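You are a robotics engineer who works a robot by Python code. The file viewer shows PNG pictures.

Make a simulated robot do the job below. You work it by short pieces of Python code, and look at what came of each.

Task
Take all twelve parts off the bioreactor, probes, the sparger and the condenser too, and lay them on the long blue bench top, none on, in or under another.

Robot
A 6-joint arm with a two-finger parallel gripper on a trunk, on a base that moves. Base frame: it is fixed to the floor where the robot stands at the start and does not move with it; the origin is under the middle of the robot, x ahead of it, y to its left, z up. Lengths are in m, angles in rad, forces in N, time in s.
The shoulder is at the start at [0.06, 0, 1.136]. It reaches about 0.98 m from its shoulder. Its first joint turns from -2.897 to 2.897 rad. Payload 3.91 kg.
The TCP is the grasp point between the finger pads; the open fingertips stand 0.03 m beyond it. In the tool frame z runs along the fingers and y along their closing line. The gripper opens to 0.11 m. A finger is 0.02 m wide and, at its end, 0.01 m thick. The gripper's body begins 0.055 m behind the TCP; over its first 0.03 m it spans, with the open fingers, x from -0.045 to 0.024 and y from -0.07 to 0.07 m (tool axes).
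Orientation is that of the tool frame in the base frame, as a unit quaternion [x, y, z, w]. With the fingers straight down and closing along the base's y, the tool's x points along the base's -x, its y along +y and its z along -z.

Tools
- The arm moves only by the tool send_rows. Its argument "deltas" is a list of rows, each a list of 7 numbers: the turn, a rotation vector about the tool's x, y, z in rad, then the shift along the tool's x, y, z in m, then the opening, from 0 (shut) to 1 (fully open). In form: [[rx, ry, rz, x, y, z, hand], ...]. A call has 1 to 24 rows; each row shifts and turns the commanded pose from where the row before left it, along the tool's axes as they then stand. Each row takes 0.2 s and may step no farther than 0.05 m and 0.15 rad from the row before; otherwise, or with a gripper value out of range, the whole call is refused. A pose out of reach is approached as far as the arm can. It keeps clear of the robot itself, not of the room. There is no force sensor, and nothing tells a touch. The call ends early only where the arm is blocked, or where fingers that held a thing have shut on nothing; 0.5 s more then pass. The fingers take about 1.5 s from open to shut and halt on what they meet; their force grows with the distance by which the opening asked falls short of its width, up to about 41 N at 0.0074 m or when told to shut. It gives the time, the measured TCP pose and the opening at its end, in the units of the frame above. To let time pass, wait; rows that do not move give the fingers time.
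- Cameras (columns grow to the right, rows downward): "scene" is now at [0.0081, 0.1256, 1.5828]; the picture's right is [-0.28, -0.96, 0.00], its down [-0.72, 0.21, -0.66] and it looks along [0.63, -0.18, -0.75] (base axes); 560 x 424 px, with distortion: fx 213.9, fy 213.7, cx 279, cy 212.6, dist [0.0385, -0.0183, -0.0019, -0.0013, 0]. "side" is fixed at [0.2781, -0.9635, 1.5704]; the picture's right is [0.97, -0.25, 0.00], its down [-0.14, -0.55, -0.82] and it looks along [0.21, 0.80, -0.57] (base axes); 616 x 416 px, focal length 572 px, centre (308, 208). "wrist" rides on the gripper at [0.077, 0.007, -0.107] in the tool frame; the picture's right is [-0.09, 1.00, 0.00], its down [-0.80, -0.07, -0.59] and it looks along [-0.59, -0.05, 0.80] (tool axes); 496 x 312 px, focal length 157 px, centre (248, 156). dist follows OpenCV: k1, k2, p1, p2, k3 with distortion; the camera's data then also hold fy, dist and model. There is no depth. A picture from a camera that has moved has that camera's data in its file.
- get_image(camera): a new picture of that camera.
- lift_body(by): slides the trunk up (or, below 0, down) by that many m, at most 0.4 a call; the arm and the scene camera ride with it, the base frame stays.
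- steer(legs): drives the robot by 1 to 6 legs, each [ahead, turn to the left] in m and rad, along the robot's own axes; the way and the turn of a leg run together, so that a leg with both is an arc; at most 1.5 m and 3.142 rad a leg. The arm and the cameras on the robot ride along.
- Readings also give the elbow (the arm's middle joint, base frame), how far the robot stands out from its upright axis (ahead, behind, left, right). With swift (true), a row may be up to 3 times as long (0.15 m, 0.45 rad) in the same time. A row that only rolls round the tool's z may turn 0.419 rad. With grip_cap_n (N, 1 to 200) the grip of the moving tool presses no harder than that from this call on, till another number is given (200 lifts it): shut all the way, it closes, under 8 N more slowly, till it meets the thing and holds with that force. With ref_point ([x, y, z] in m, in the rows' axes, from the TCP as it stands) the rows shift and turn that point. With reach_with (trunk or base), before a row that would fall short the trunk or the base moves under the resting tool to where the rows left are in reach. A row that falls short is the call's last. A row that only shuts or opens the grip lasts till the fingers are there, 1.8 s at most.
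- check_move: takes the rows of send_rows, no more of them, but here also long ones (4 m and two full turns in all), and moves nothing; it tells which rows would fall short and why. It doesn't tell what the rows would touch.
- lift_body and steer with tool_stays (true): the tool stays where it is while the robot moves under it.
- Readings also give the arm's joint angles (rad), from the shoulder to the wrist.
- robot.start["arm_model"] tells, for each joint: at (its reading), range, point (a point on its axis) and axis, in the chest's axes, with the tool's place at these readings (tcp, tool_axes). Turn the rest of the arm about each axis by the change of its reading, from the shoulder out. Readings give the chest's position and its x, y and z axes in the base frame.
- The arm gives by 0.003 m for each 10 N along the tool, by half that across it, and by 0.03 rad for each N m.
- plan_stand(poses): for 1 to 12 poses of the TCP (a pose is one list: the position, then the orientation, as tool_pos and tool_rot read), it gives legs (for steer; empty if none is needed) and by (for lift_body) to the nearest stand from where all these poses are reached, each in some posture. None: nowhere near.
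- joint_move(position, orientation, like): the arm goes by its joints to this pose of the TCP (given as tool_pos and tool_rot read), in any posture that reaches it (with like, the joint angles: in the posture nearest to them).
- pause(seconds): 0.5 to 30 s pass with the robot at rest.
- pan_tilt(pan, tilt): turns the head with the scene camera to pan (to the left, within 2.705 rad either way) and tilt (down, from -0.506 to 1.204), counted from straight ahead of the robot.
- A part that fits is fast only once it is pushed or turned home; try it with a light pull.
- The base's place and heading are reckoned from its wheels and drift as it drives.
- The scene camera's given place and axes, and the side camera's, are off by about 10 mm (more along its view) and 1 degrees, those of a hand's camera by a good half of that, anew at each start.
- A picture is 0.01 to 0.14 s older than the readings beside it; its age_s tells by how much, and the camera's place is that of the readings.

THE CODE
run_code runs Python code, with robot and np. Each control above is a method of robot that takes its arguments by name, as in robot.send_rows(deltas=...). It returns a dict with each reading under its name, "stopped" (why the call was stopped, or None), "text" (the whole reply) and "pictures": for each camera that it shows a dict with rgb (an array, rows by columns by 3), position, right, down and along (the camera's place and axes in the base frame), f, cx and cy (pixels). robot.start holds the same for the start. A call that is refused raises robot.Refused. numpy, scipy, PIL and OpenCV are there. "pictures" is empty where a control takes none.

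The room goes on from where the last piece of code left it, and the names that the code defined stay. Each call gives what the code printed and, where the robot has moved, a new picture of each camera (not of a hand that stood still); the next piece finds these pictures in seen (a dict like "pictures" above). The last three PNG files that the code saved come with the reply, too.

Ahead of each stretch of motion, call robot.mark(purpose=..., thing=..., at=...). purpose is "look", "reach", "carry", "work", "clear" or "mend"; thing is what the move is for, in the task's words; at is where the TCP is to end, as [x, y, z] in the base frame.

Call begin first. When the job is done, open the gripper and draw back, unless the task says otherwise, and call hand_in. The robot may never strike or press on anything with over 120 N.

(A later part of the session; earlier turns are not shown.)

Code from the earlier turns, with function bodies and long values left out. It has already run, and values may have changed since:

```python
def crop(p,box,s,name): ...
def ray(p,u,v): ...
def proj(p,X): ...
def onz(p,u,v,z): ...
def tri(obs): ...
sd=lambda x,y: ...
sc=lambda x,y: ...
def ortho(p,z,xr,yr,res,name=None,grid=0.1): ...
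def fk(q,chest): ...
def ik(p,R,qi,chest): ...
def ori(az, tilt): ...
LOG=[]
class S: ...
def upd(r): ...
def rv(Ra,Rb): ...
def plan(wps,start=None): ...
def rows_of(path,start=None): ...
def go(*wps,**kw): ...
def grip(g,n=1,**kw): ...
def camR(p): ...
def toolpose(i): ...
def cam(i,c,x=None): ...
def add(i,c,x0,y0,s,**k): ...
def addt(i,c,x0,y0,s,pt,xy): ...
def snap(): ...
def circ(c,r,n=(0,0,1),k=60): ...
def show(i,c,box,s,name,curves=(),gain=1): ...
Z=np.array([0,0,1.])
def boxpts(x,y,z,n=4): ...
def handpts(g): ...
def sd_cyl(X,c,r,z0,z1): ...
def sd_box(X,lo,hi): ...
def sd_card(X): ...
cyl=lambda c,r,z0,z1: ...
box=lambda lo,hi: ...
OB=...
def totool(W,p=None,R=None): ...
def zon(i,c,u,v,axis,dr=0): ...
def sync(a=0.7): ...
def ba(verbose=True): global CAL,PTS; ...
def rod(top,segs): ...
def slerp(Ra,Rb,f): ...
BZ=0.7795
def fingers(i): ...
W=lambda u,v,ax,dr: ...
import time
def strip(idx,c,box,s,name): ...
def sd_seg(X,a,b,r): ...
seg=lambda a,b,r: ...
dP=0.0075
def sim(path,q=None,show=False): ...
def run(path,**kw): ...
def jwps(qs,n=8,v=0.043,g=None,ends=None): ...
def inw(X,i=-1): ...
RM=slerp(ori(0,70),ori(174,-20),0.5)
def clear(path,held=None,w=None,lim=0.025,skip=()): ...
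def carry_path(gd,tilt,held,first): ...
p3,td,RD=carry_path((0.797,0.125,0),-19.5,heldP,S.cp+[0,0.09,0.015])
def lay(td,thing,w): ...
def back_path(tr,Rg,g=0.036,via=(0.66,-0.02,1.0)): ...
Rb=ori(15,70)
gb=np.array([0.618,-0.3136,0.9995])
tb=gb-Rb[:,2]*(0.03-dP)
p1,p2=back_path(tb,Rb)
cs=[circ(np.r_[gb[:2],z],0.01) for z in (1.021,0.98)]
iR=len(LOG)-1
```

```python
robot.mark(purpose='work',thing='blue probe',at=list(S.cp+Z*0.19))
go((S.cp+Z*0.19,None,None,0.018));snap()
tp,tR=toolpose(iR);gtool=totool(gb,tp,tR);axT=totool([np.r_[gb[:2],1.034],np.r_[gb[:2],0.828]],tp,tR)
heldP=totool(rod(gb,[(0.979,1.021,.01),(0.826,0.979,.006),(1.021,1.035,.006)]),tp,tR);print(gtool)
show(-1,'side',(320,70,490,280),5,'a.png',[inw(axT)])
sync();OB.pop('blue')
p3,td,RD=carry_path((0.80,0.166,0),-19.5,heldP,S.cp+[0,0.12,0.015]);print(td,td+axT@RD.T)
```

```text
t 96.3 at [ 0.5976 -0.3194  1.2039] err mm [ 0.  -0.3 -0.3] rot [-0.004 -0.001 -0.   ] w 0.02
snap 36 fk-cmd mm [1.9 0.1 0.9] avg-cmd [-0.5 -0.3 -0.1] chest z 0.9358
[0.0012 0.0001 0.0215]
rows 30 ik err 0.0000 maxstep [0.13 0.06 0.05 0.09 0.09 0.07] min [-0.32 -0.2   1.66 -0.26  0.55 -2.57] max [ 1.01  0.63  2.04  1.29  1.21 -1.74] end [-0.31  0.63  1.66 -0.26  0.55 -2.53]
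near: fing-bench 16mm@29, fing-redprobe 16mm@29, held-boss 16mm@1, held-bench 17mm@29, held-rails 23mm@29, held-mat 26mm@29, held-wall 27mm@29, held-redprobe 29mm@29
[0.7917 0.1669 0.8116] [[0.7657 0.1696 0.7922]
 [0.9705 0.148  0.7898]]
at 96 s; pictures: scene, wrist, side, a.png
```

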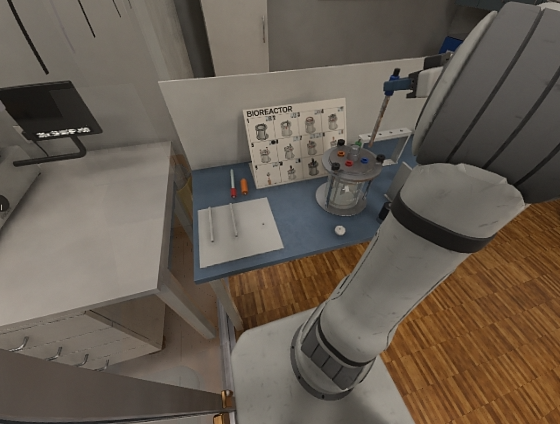

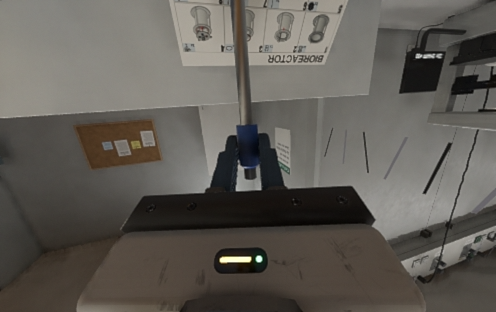

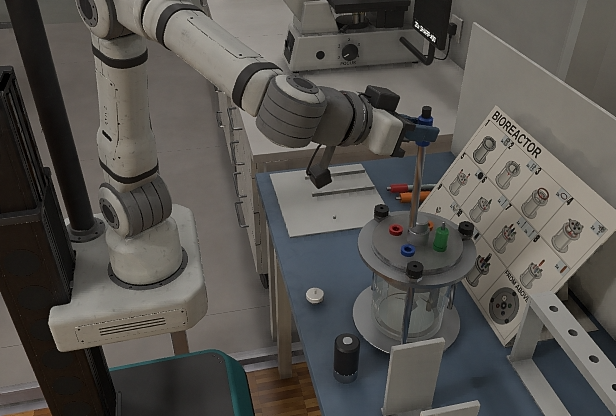

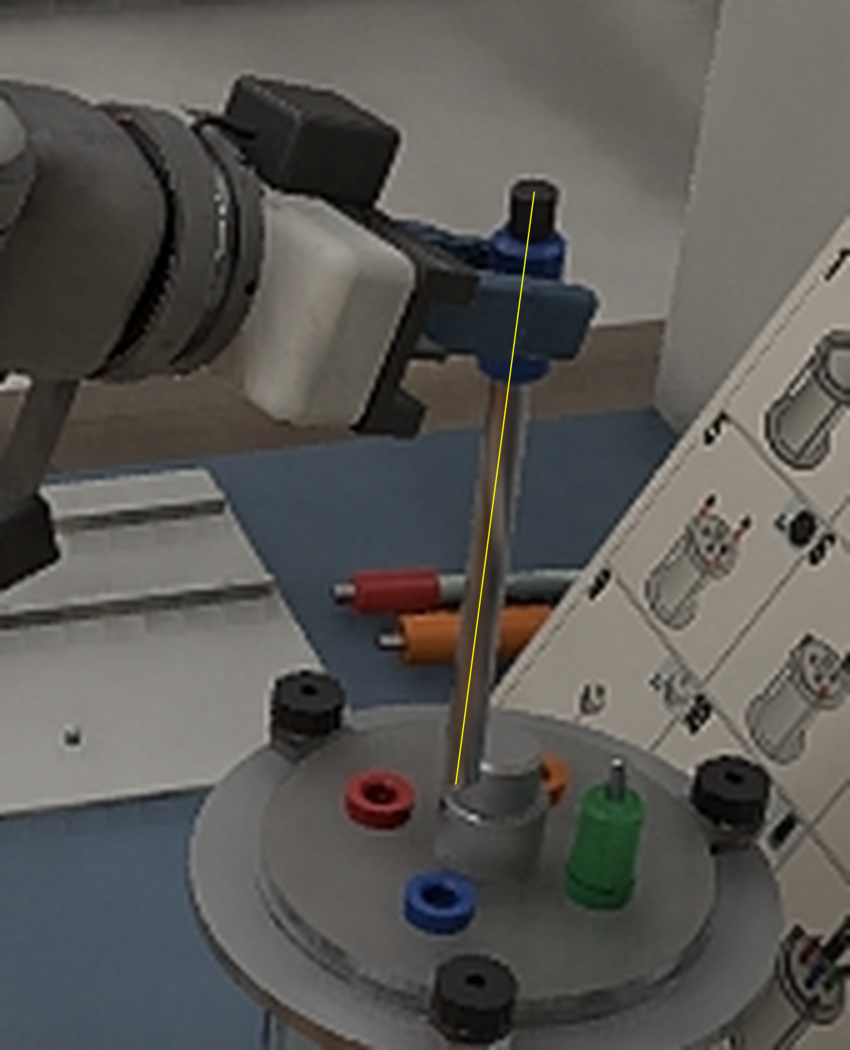

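```python
robot.mark(purpose='carry',thing='blue probe',at=list(td));run(p3);snap();assert abs(S.w-0.02)<0.0015
show(-1,'side',(370,130,490,220),10,'b.png',[inw(axT)])
a=np.asarray(LOG[-1]['wrist']['rgb']).astype(float)[120:170,235:262];m=(a[...,2]>a[...,0]*2)&(a[...,2]>60);print(m.sum());assert m.sum()>200
lay(td+[0,0,-0.0005],'blue probe',0.02)
OB['blueprobe']=seg((0.766,0.1696,BZ+.01),(0.97,0.148,BZ+.006),.01)
```

```text
t 103.2 at [0.7921 0.1679 0.8242] err mm [ 0.4  1.  -2.4] rot [ 0.     0.004 -0.003] w 0.02
snap 37 fk-cmd mm [ 1.6  1.3 -1.1] avg-cmd [ 0.8  1.7 -1.4] chest z 0.9358
659
t 104.3 at [0.7921 0.1676 0.812 ] err mm [0.4 0.7 0.9] rot [ 0.002  0.002 -0.003] w 0.02
snap 38 fk-cmd mm [1.6 0.8 2.4] avg-cmd [-0.2  0.7  1.5] chest z 0.9358
t 105.9 at [0.7926 0.1677 0.812 ] err mm [0.9 0.8 0.9] rot [ 0.002  0.002 -0.003] w 0.0335
snap 39 fk-cmd mm [2.1 1.  2.1] avg-cmd [1.9 0.2 1.5] chest z 0.9358
snap 40 fk-cmd mm [2.1 1.  2.1] avg-cmd [1.9 0.2 1.5] chest z 0.9358
at 106 s; pictures: scene, wrist, side, b.png, a.png
```

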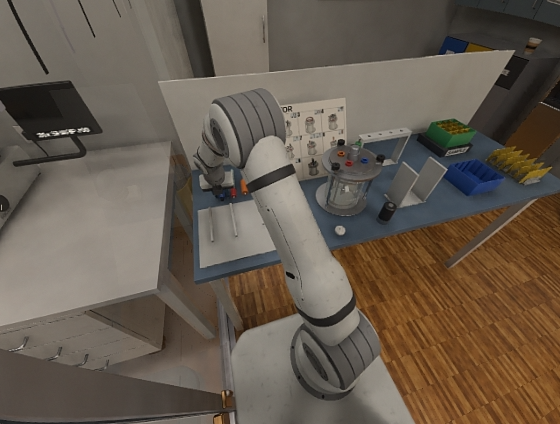

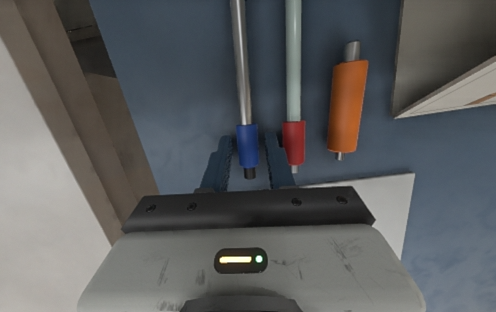

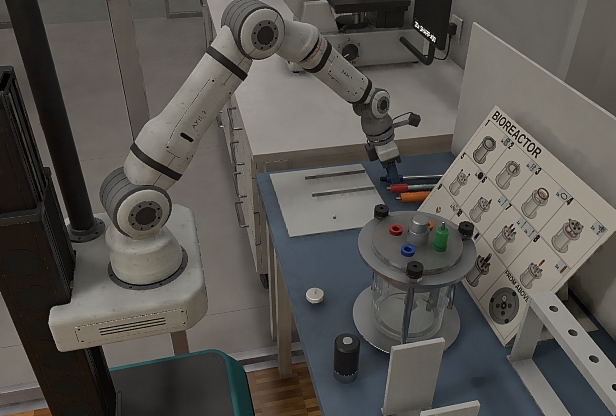

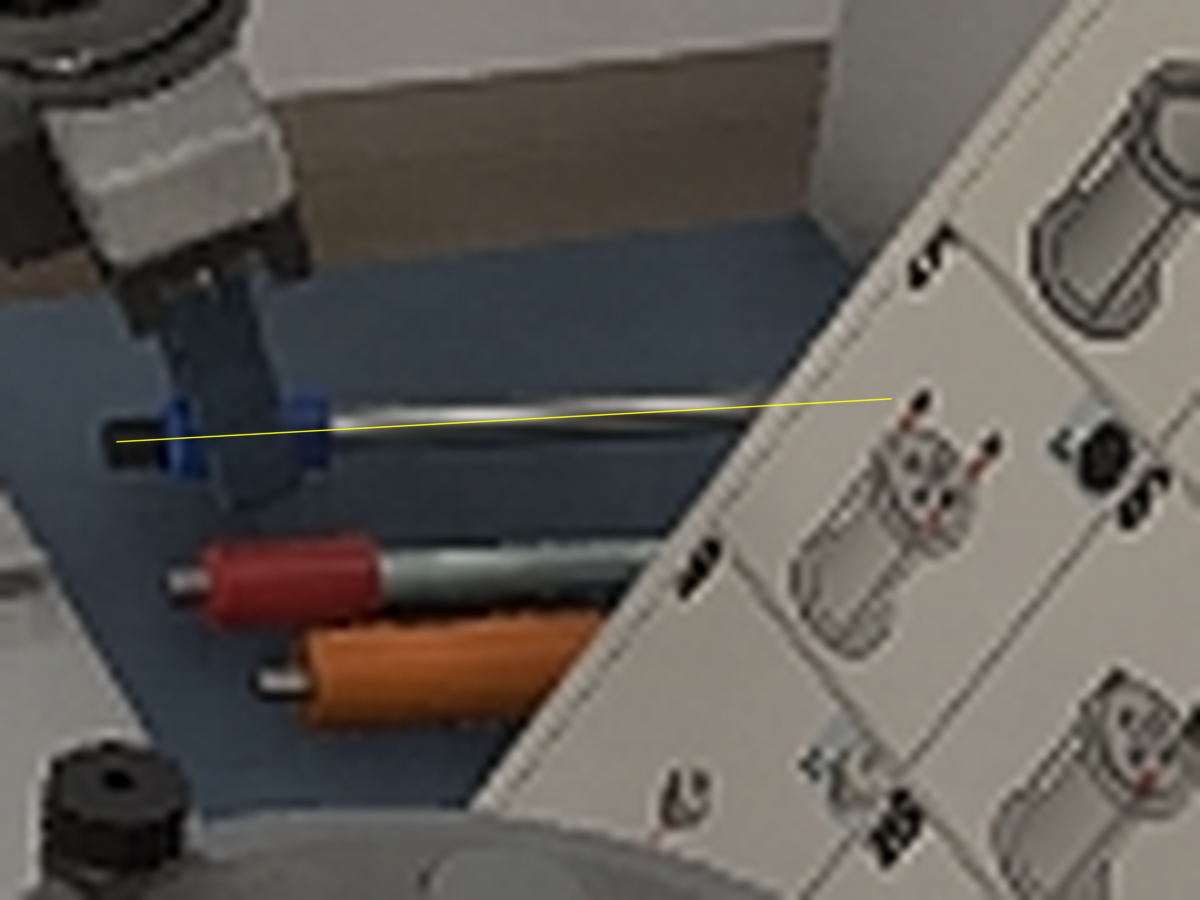

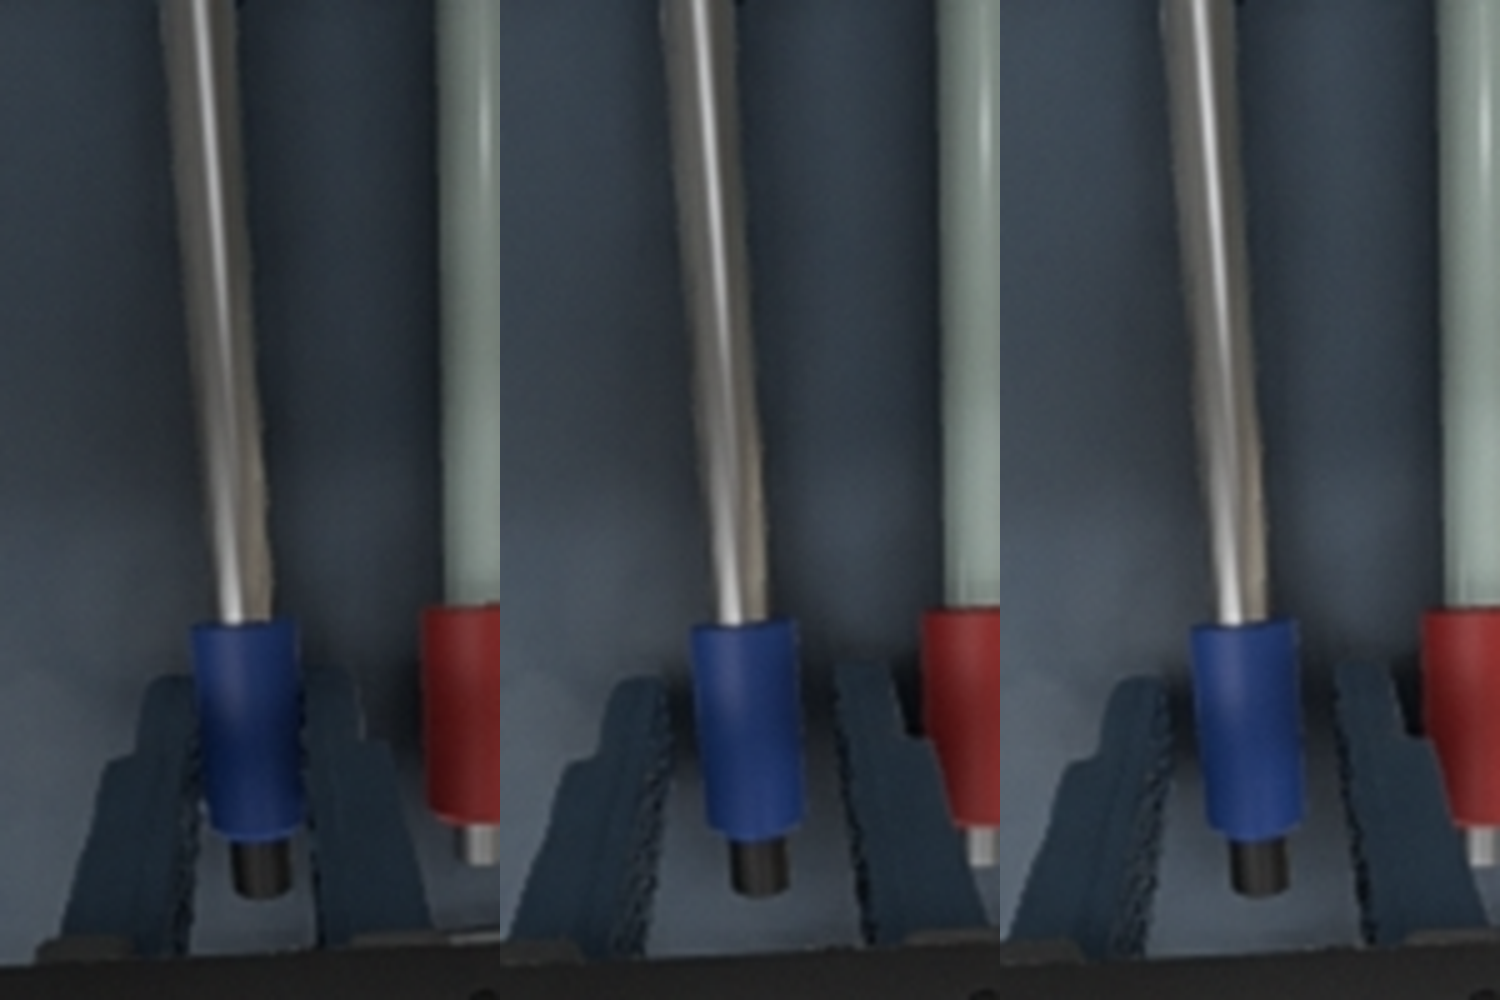

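```python
G=np.array([0.6752,-0.3148,0]);C0=np.array([0.647,-0.286,0])
cs=[circ(C0+Z*0.995,.0175),circ(C0+Z*1.013,.013),circ(G+Z*1.009,.01),circ(G+Z*0.971,.011),[G+Z*1.024,G+Z*0.817],circ(C0+Z*0.971,.078),circ(C0+Z*0.96,.102)]
show(40,'side',(350,200,490,330),9,'a.png',cs,gain=1.3);show(13,'wrist',(170,50,280,140),12,'b.png',cs);show(25,'wrist',(170,0,280,150),8,'c.png',cs[:5],gain=1.3)
print('frit step',zon(25,'wrist',98+541/5,50/5,G))
```

```text
frit step (np.float64(0.8478), -0.0014)
at 106 s; pictures: a.png, b.png, c.png
```

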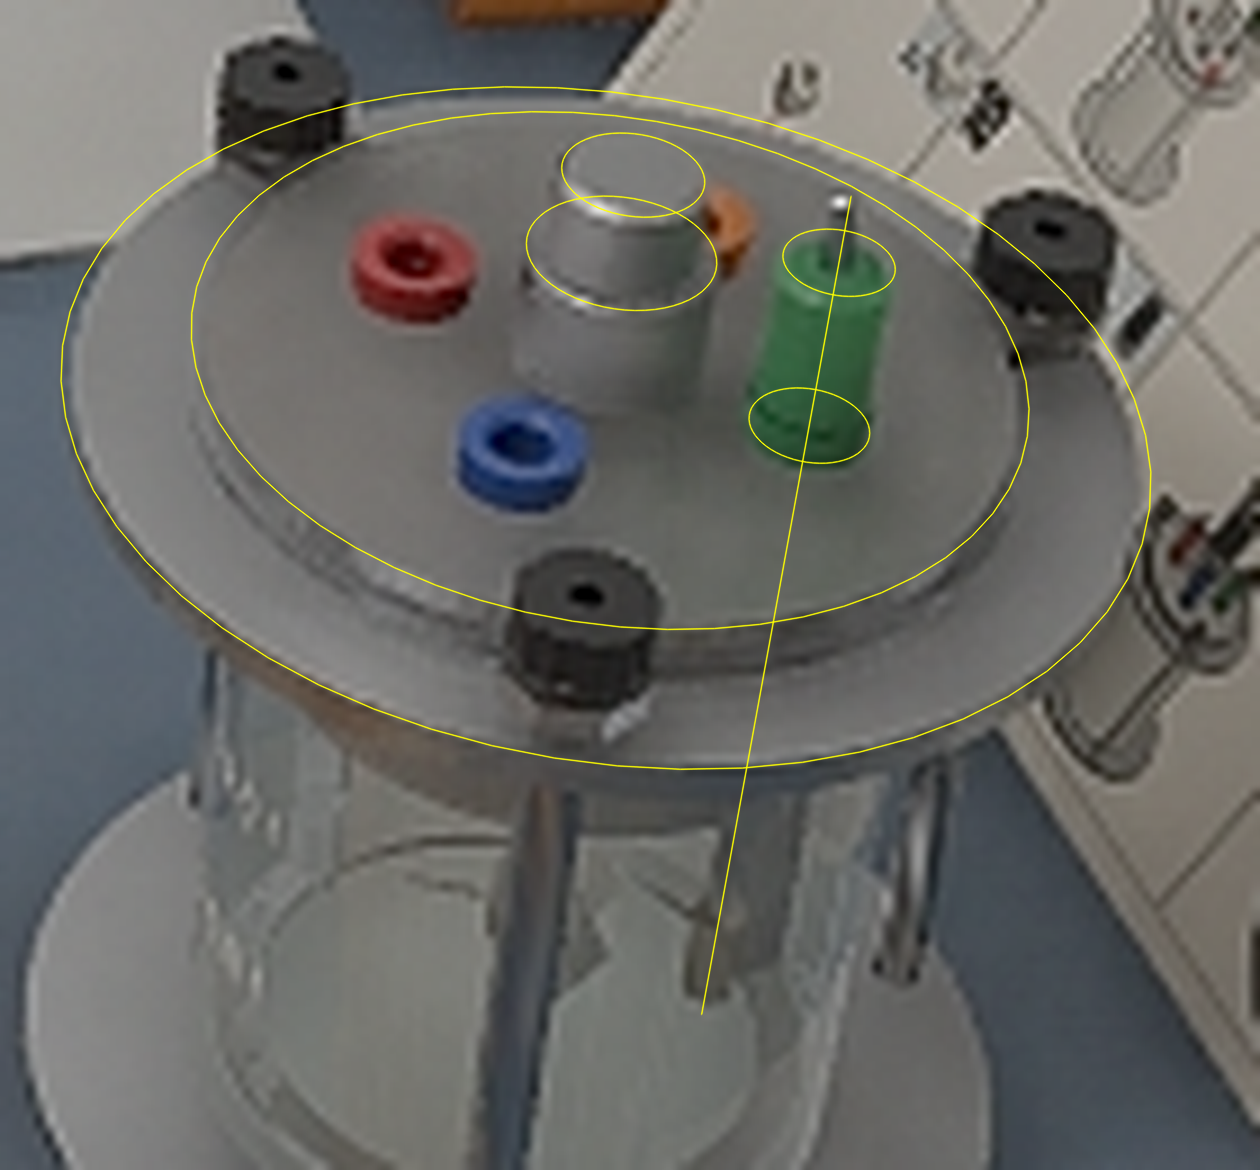

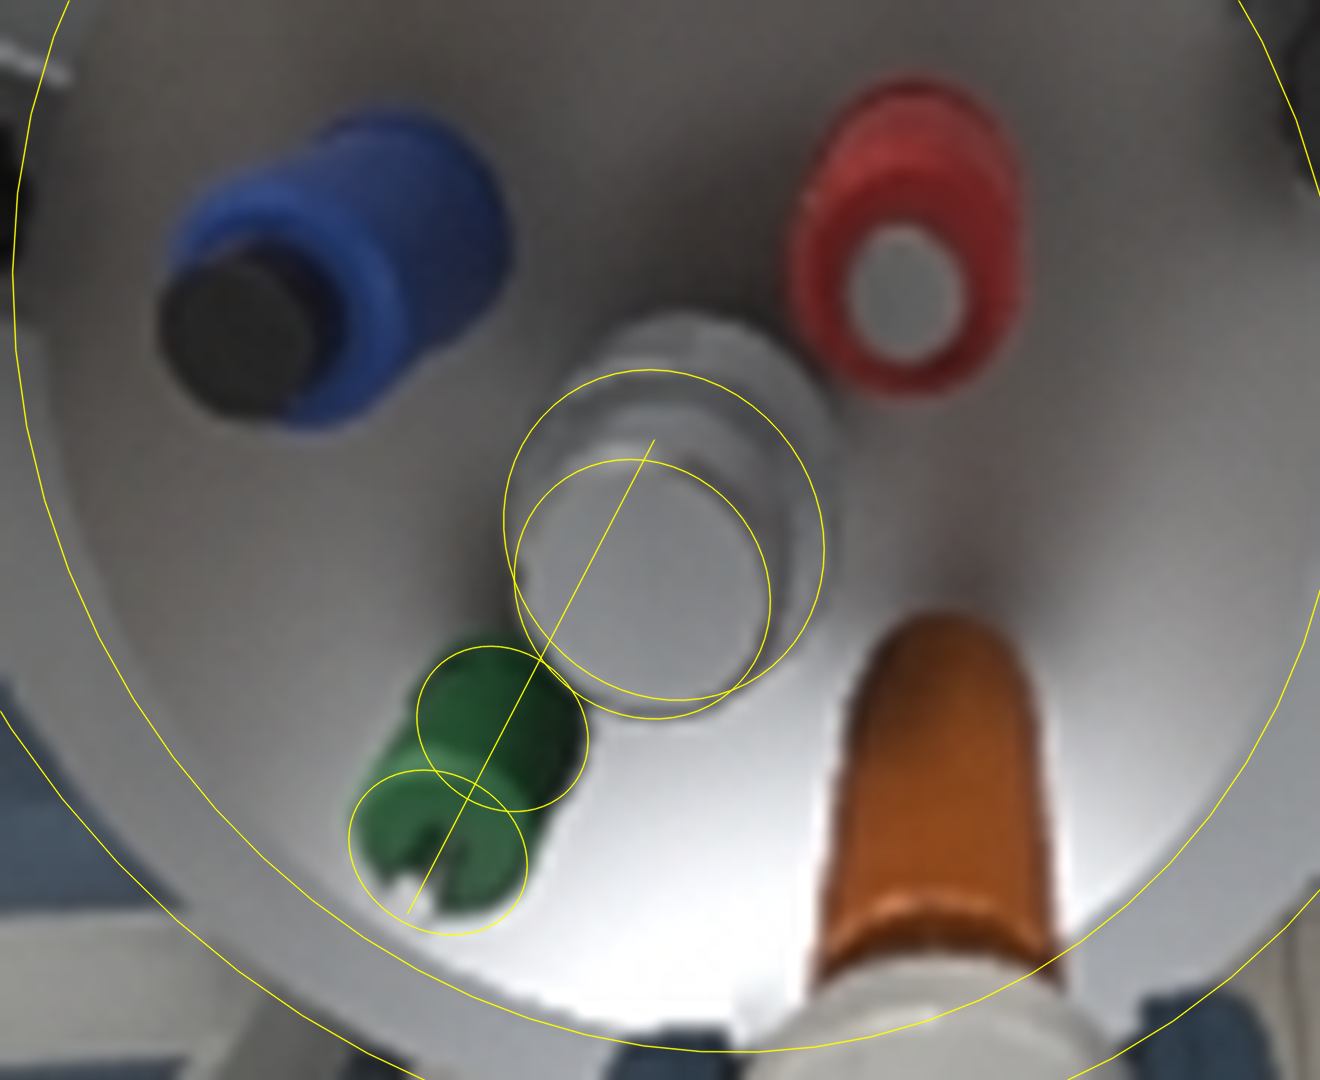

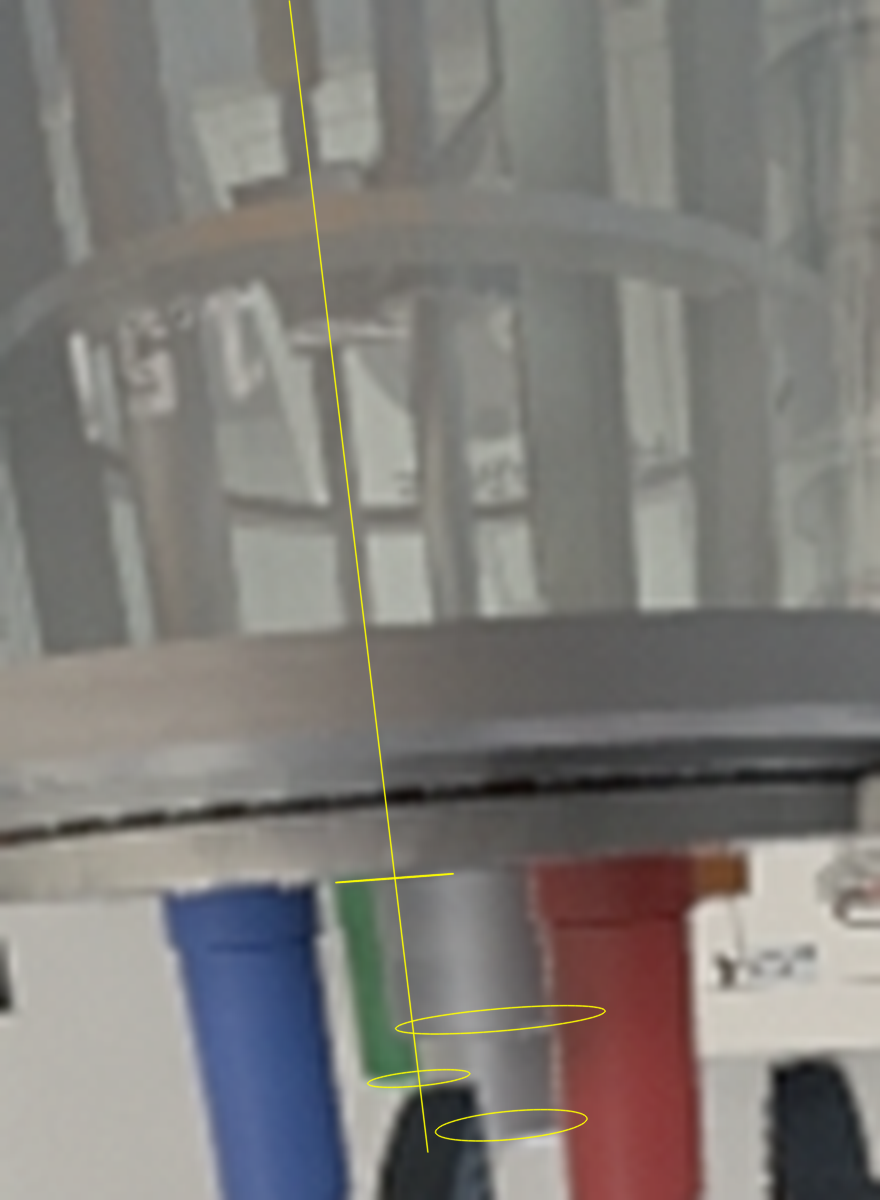

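```python
sync();OB['boss']=cyl(C0,.013,.96,1.013);OB['boss2']=cyl(C0,.018,.96,.9945);G=np.array([0.6745,-0.315,0]);OB['green']=cyl(G,.01,.96,1.024)
Rg=ori(46,70);gg=G+Z*1.008;tg=gg-Rg[:,2]*(0.03-dP)
clear([(tg,Rg,0.028)])
def back_path(tr,Rg,g,via):
    p1=plan([(S.cp+[-0.012,0.001,0.05],None,None,0.03)])
    p2=plan([(np.array(via),slerp(RM,S.cR,0.1),None,0.045,0.1),(tr-Rg[:,2]*0.07+Z*0.04,Rg,g,0.045,0.03),(tr-Rg[:,2]*0.027,Rg,g,0.02)],start=p1[-1]);Q=sim(p1+p2);clear(p1);clear(p2);return p1,p2
p1,p2=back_path(tg,Rg,0.028,(0.65,0.0,1.03));assert S.clr>0.008 and S.ikerr<0.001
print(ik(tg+Z*0.2,Rg,np.array([.9,.5,0,1.5,1,1.5,-2]),S.ch))
robot.mark(purpose='clear',thing='blue probe',at=list(p1[-1][0]));run(p1)
robot.mark(purpose='reach',thing='sparger',at=list(tg));run(p2);snap()
cs=[circ(C0+Z*0.9945,.018),circ(C0+Z*1.013,.013),circ(G+Z*1.009,.01)]
show(-1,'wrist',(173,60,323,180),9,'a.png',cs);show(-1,'side',(340,160,500,300),7,'b.png',cs+fingers(-1))
```

```text
near: fing-boss2 2mm@0, fing-boss 3mm@0, fing-green 4mm@0, fing-plate 17mm@0, body-nutR 24mm@0, cam-ustand 25mm@0
rows 30 ik err 0.0000 maxstep [0.12 0.08 0.11 0.15 0.14 0.12] min [-0.31  0.01  1.45 -0.26  0.52 -2.78] max [ 1.03  0.65  2.12  1.17  1.65 -2.07] end [ 0.98  0.58  1.52  1.17  1.57 -2.14]
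near: fing-bench 6mm@0, fing-blueprobe 7mm@0, fing-redprobe 9mm@0
near: fing-green 10mm@24, fing-boss 13mm@24, fing-boss2 15mm@24, cam-ustand 24mm@24
(array([ 0.9367,  0.4609,  0.    ,  1.189 ,  1.2064,  1.7015, -1.7039]), np.float64(6.036866204499142e-12))
t 107.3 at [0.78   0.1666 0.8631] err mm [-1.1 -1.4  1. ] rot [-0.001 -0.002 -0.003] w 0.0335
t 113.1 at [ 0.6412 -0.3472  1.0243] err mm [-1.   1.3 -0.6] rot [ 0.001 -0.004  0.005] w 0.0277
snap 41 fk-cmd mm [1.1 0.8 0.5] avg-cmd [-1.3  0.9 -0.9] chest z 0.9358
at 113 s; pictures: scene, wrist, side, a.png, b.png
```

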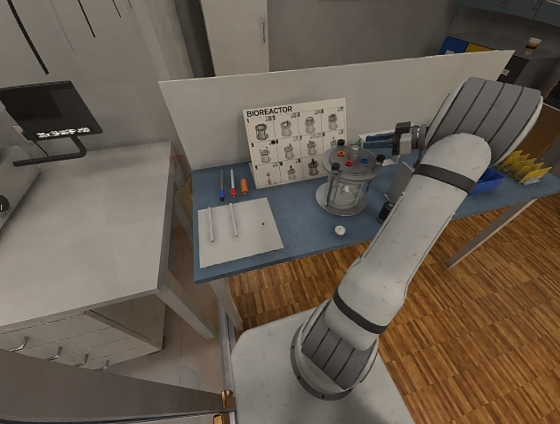

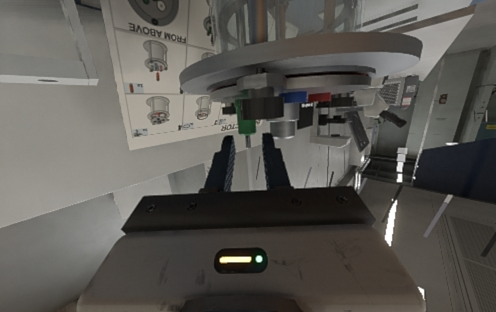

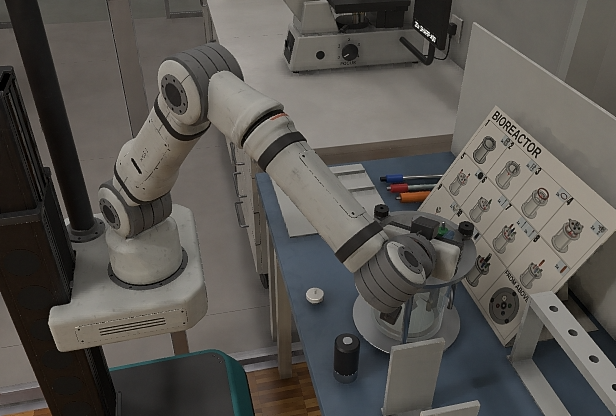

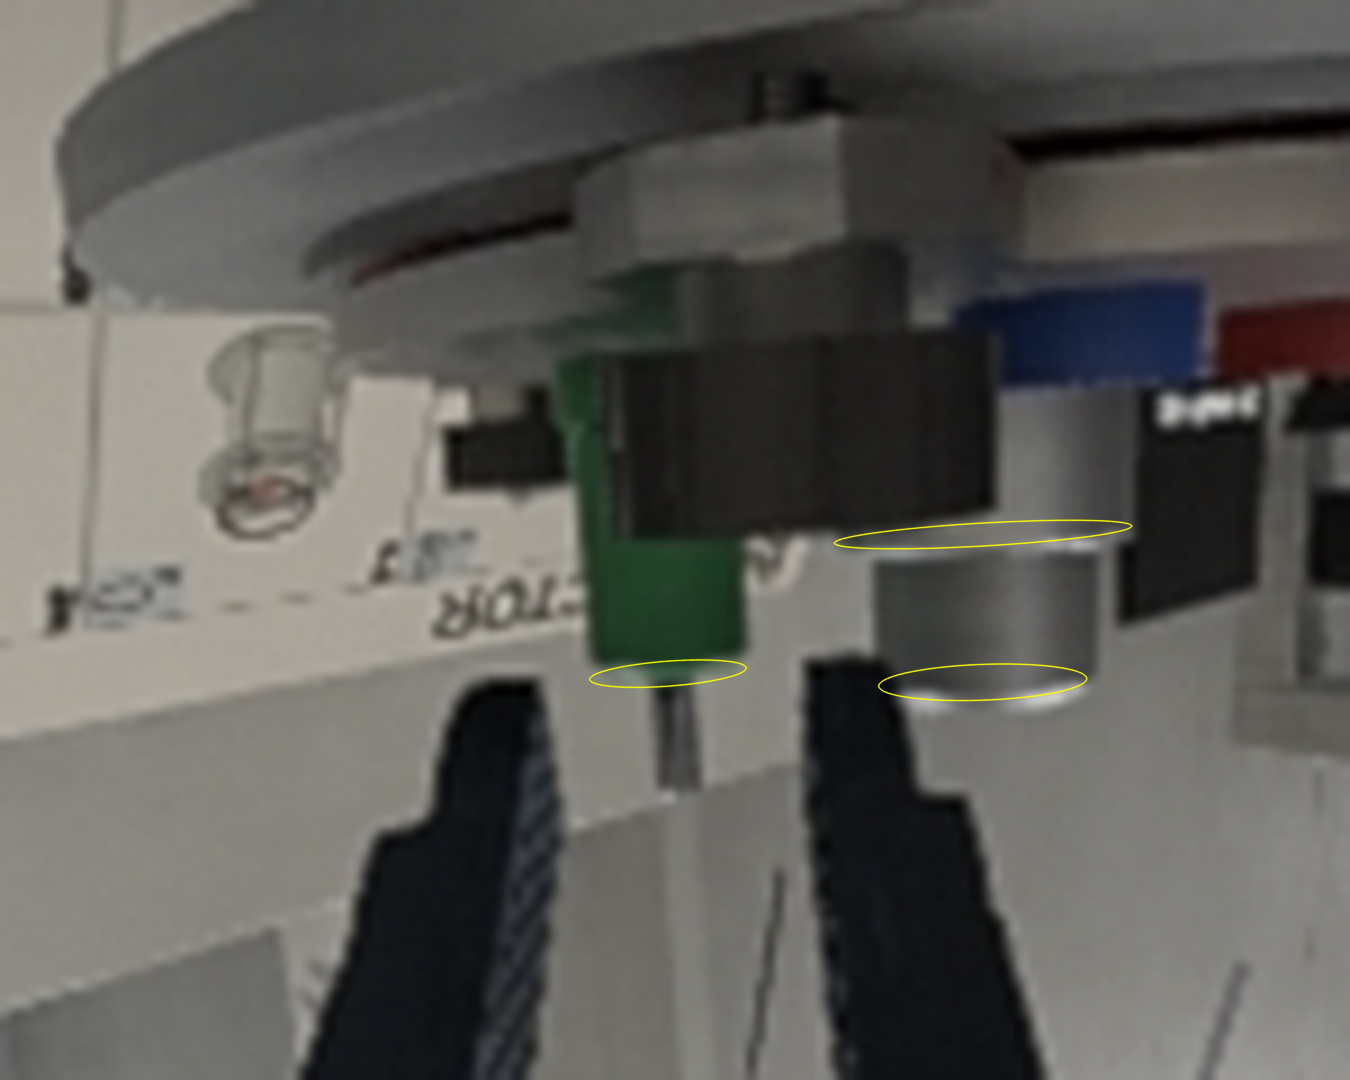

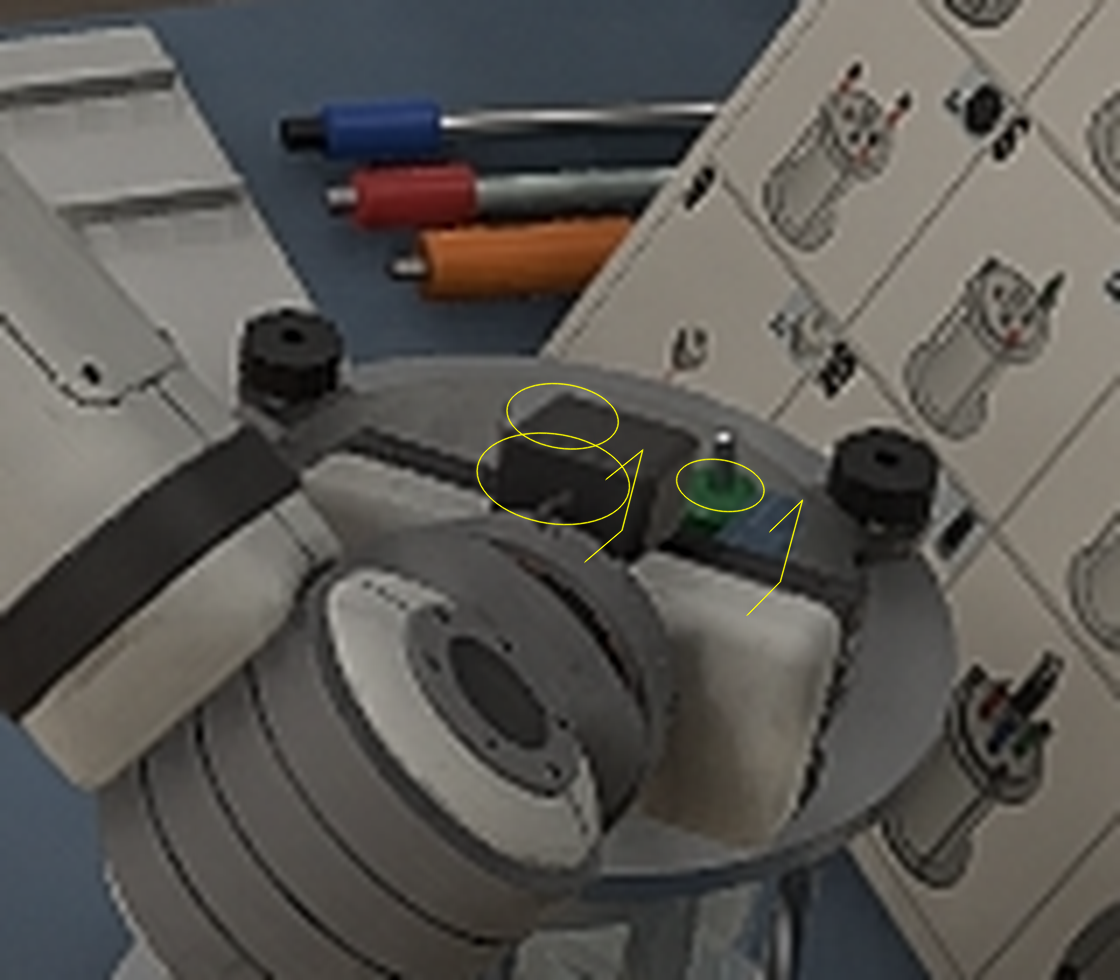

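```python
sync(0.6);gg=G+Z*1.008;tg=gg-Rg[:,2]*(0.03-dP)
robot.mark(purpose='reach',thing='sparger',at=list(tg))
go((tg,Rg,0.028,0.008));snap();grip(0,grip_cap_n=40);snap();iR=len(LOG)-1
assert 0.016<S.w<0.022
robot.mark(purpose='work',thing='sparger',at=list(S.cp+Z*0.007))
go((S.cp+Z*0.007,None,None,0.003));snap()
strip([-3,-2,-1],'wrist',(200,70,310,190),5,'a.png');strip([-2,-1],'scene',(330,120,400,180),10,'b.png')
```

```text
t 114.4 at [ 0.6595 -0.3314  1.0174] err mm [-0.3 -1.2  1.7] rot [-0.    -0.003  0.001] w 0.0277
snap 42 fk-cmd mm [2.1 0.6 2.7] avg-cmd [-0.4 -0.7  1.1] chest z 0.9358
t 115.2 at [ 0.6594 -0.331   1.0163] err mm [-0.4 -0.8  0.6] rot [-0.    -0.001  0.005] w 0.0191
snap 43 fk-cmd mm [ 1.1 -0.1  1.5] avg-cmd [-0.2 -1.   1.1] chest z 0.9358
t 116.2 at [ 0.6586 -0.3312  1.0251] err mm [-1.2 -1.   2.4] rot [ 0.001 -0.001  0.006] w 0.0191
snap 44 fk-cmd mm [ 1.3 -0.4  1.9] avg-cmd [-0.9 -1.2  1.3] chest z 0.9358
at 116 s; pictures: scene, wrist, side, a.png, b.png
```

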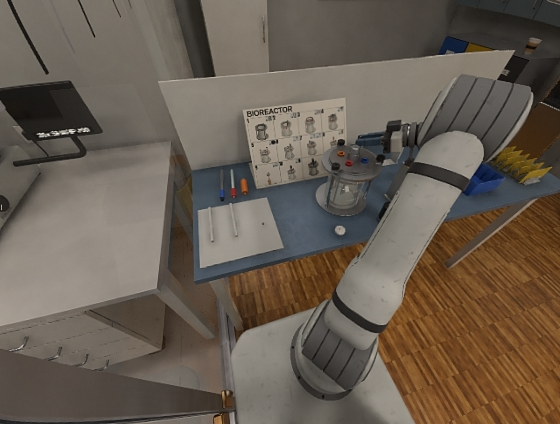

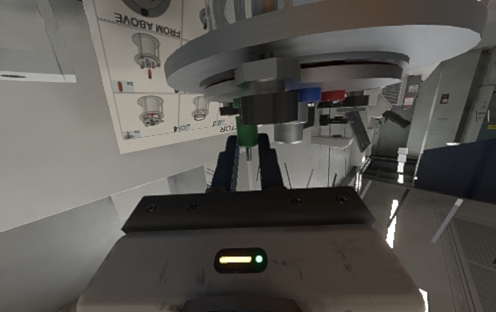

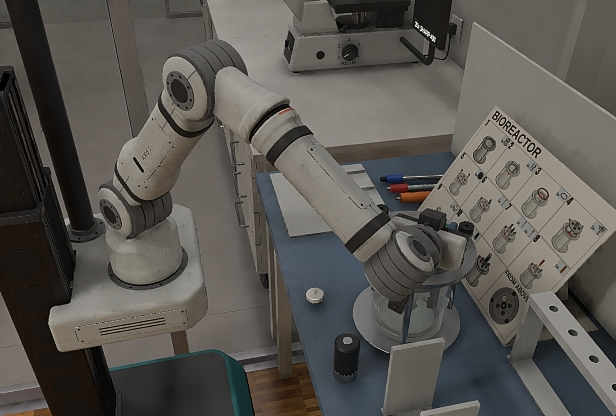

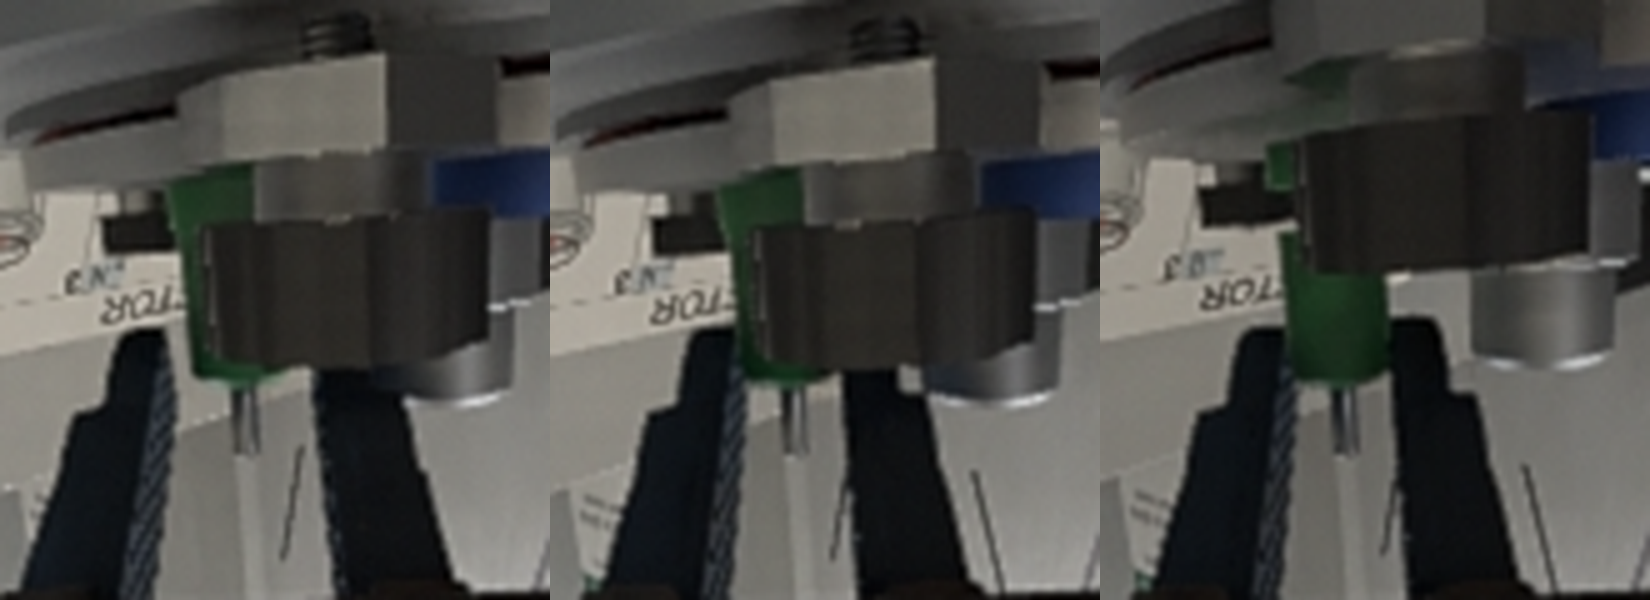

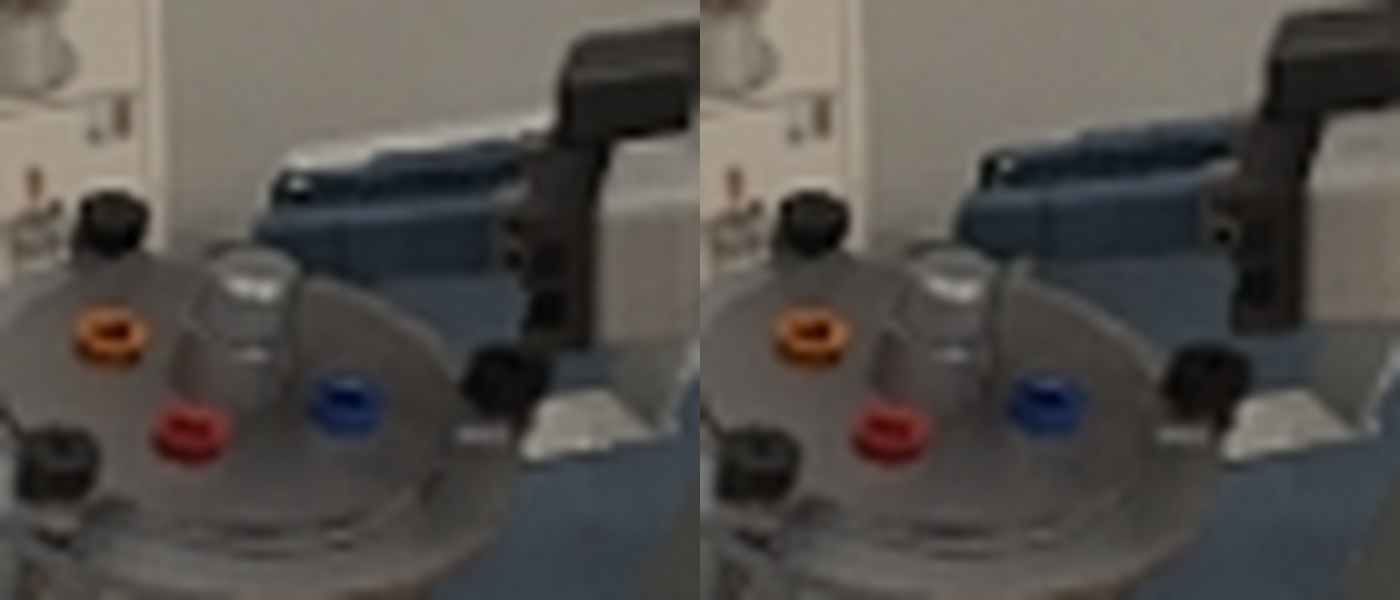

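```python
tp,tR=toolpose(iR);gtool=totool(gg,tp,tR);axT=totool([G+Z*1.024,G+Z*0.822],tp,tR)
heldP=totool(rod(gg,[(0.979,1.009,.01),(0.82,0.979,.006),(1.009,1.024,.003)]),tp,tR);print(gtool)
robot.mark(purpose='work',thing='sparger',at=list(S.cp+Z*0.19))
go((S.cp+Z*0.10,None,None,0.018));snap()
show(-1,'side',(400,180,490,270),12,'a.png',gain=1.3);show(-1,'wrist',(148,0,348,200),5,'b.png',[inw(axT)]);show(-1,'scene',(325,90,395,180),12,'c.png',[inw(axT)])
```

```text
[0.0007 0.0005 0.0237]
t 118.1 at [ 0.6599 -0.3311  1.1233] err mm [ 0.1 -0.9  0.6] rot [ 0.001 -0.004  0.005] w 0.0191
snap 45 fk-cmd mm [ 1.3 -2.3  1.6] avg-cmd [-0.1 -1.3  0.3] chest z 0.9358
at 118 s; pictures: scene, wrist, side, a.png, b.png, c.png
```

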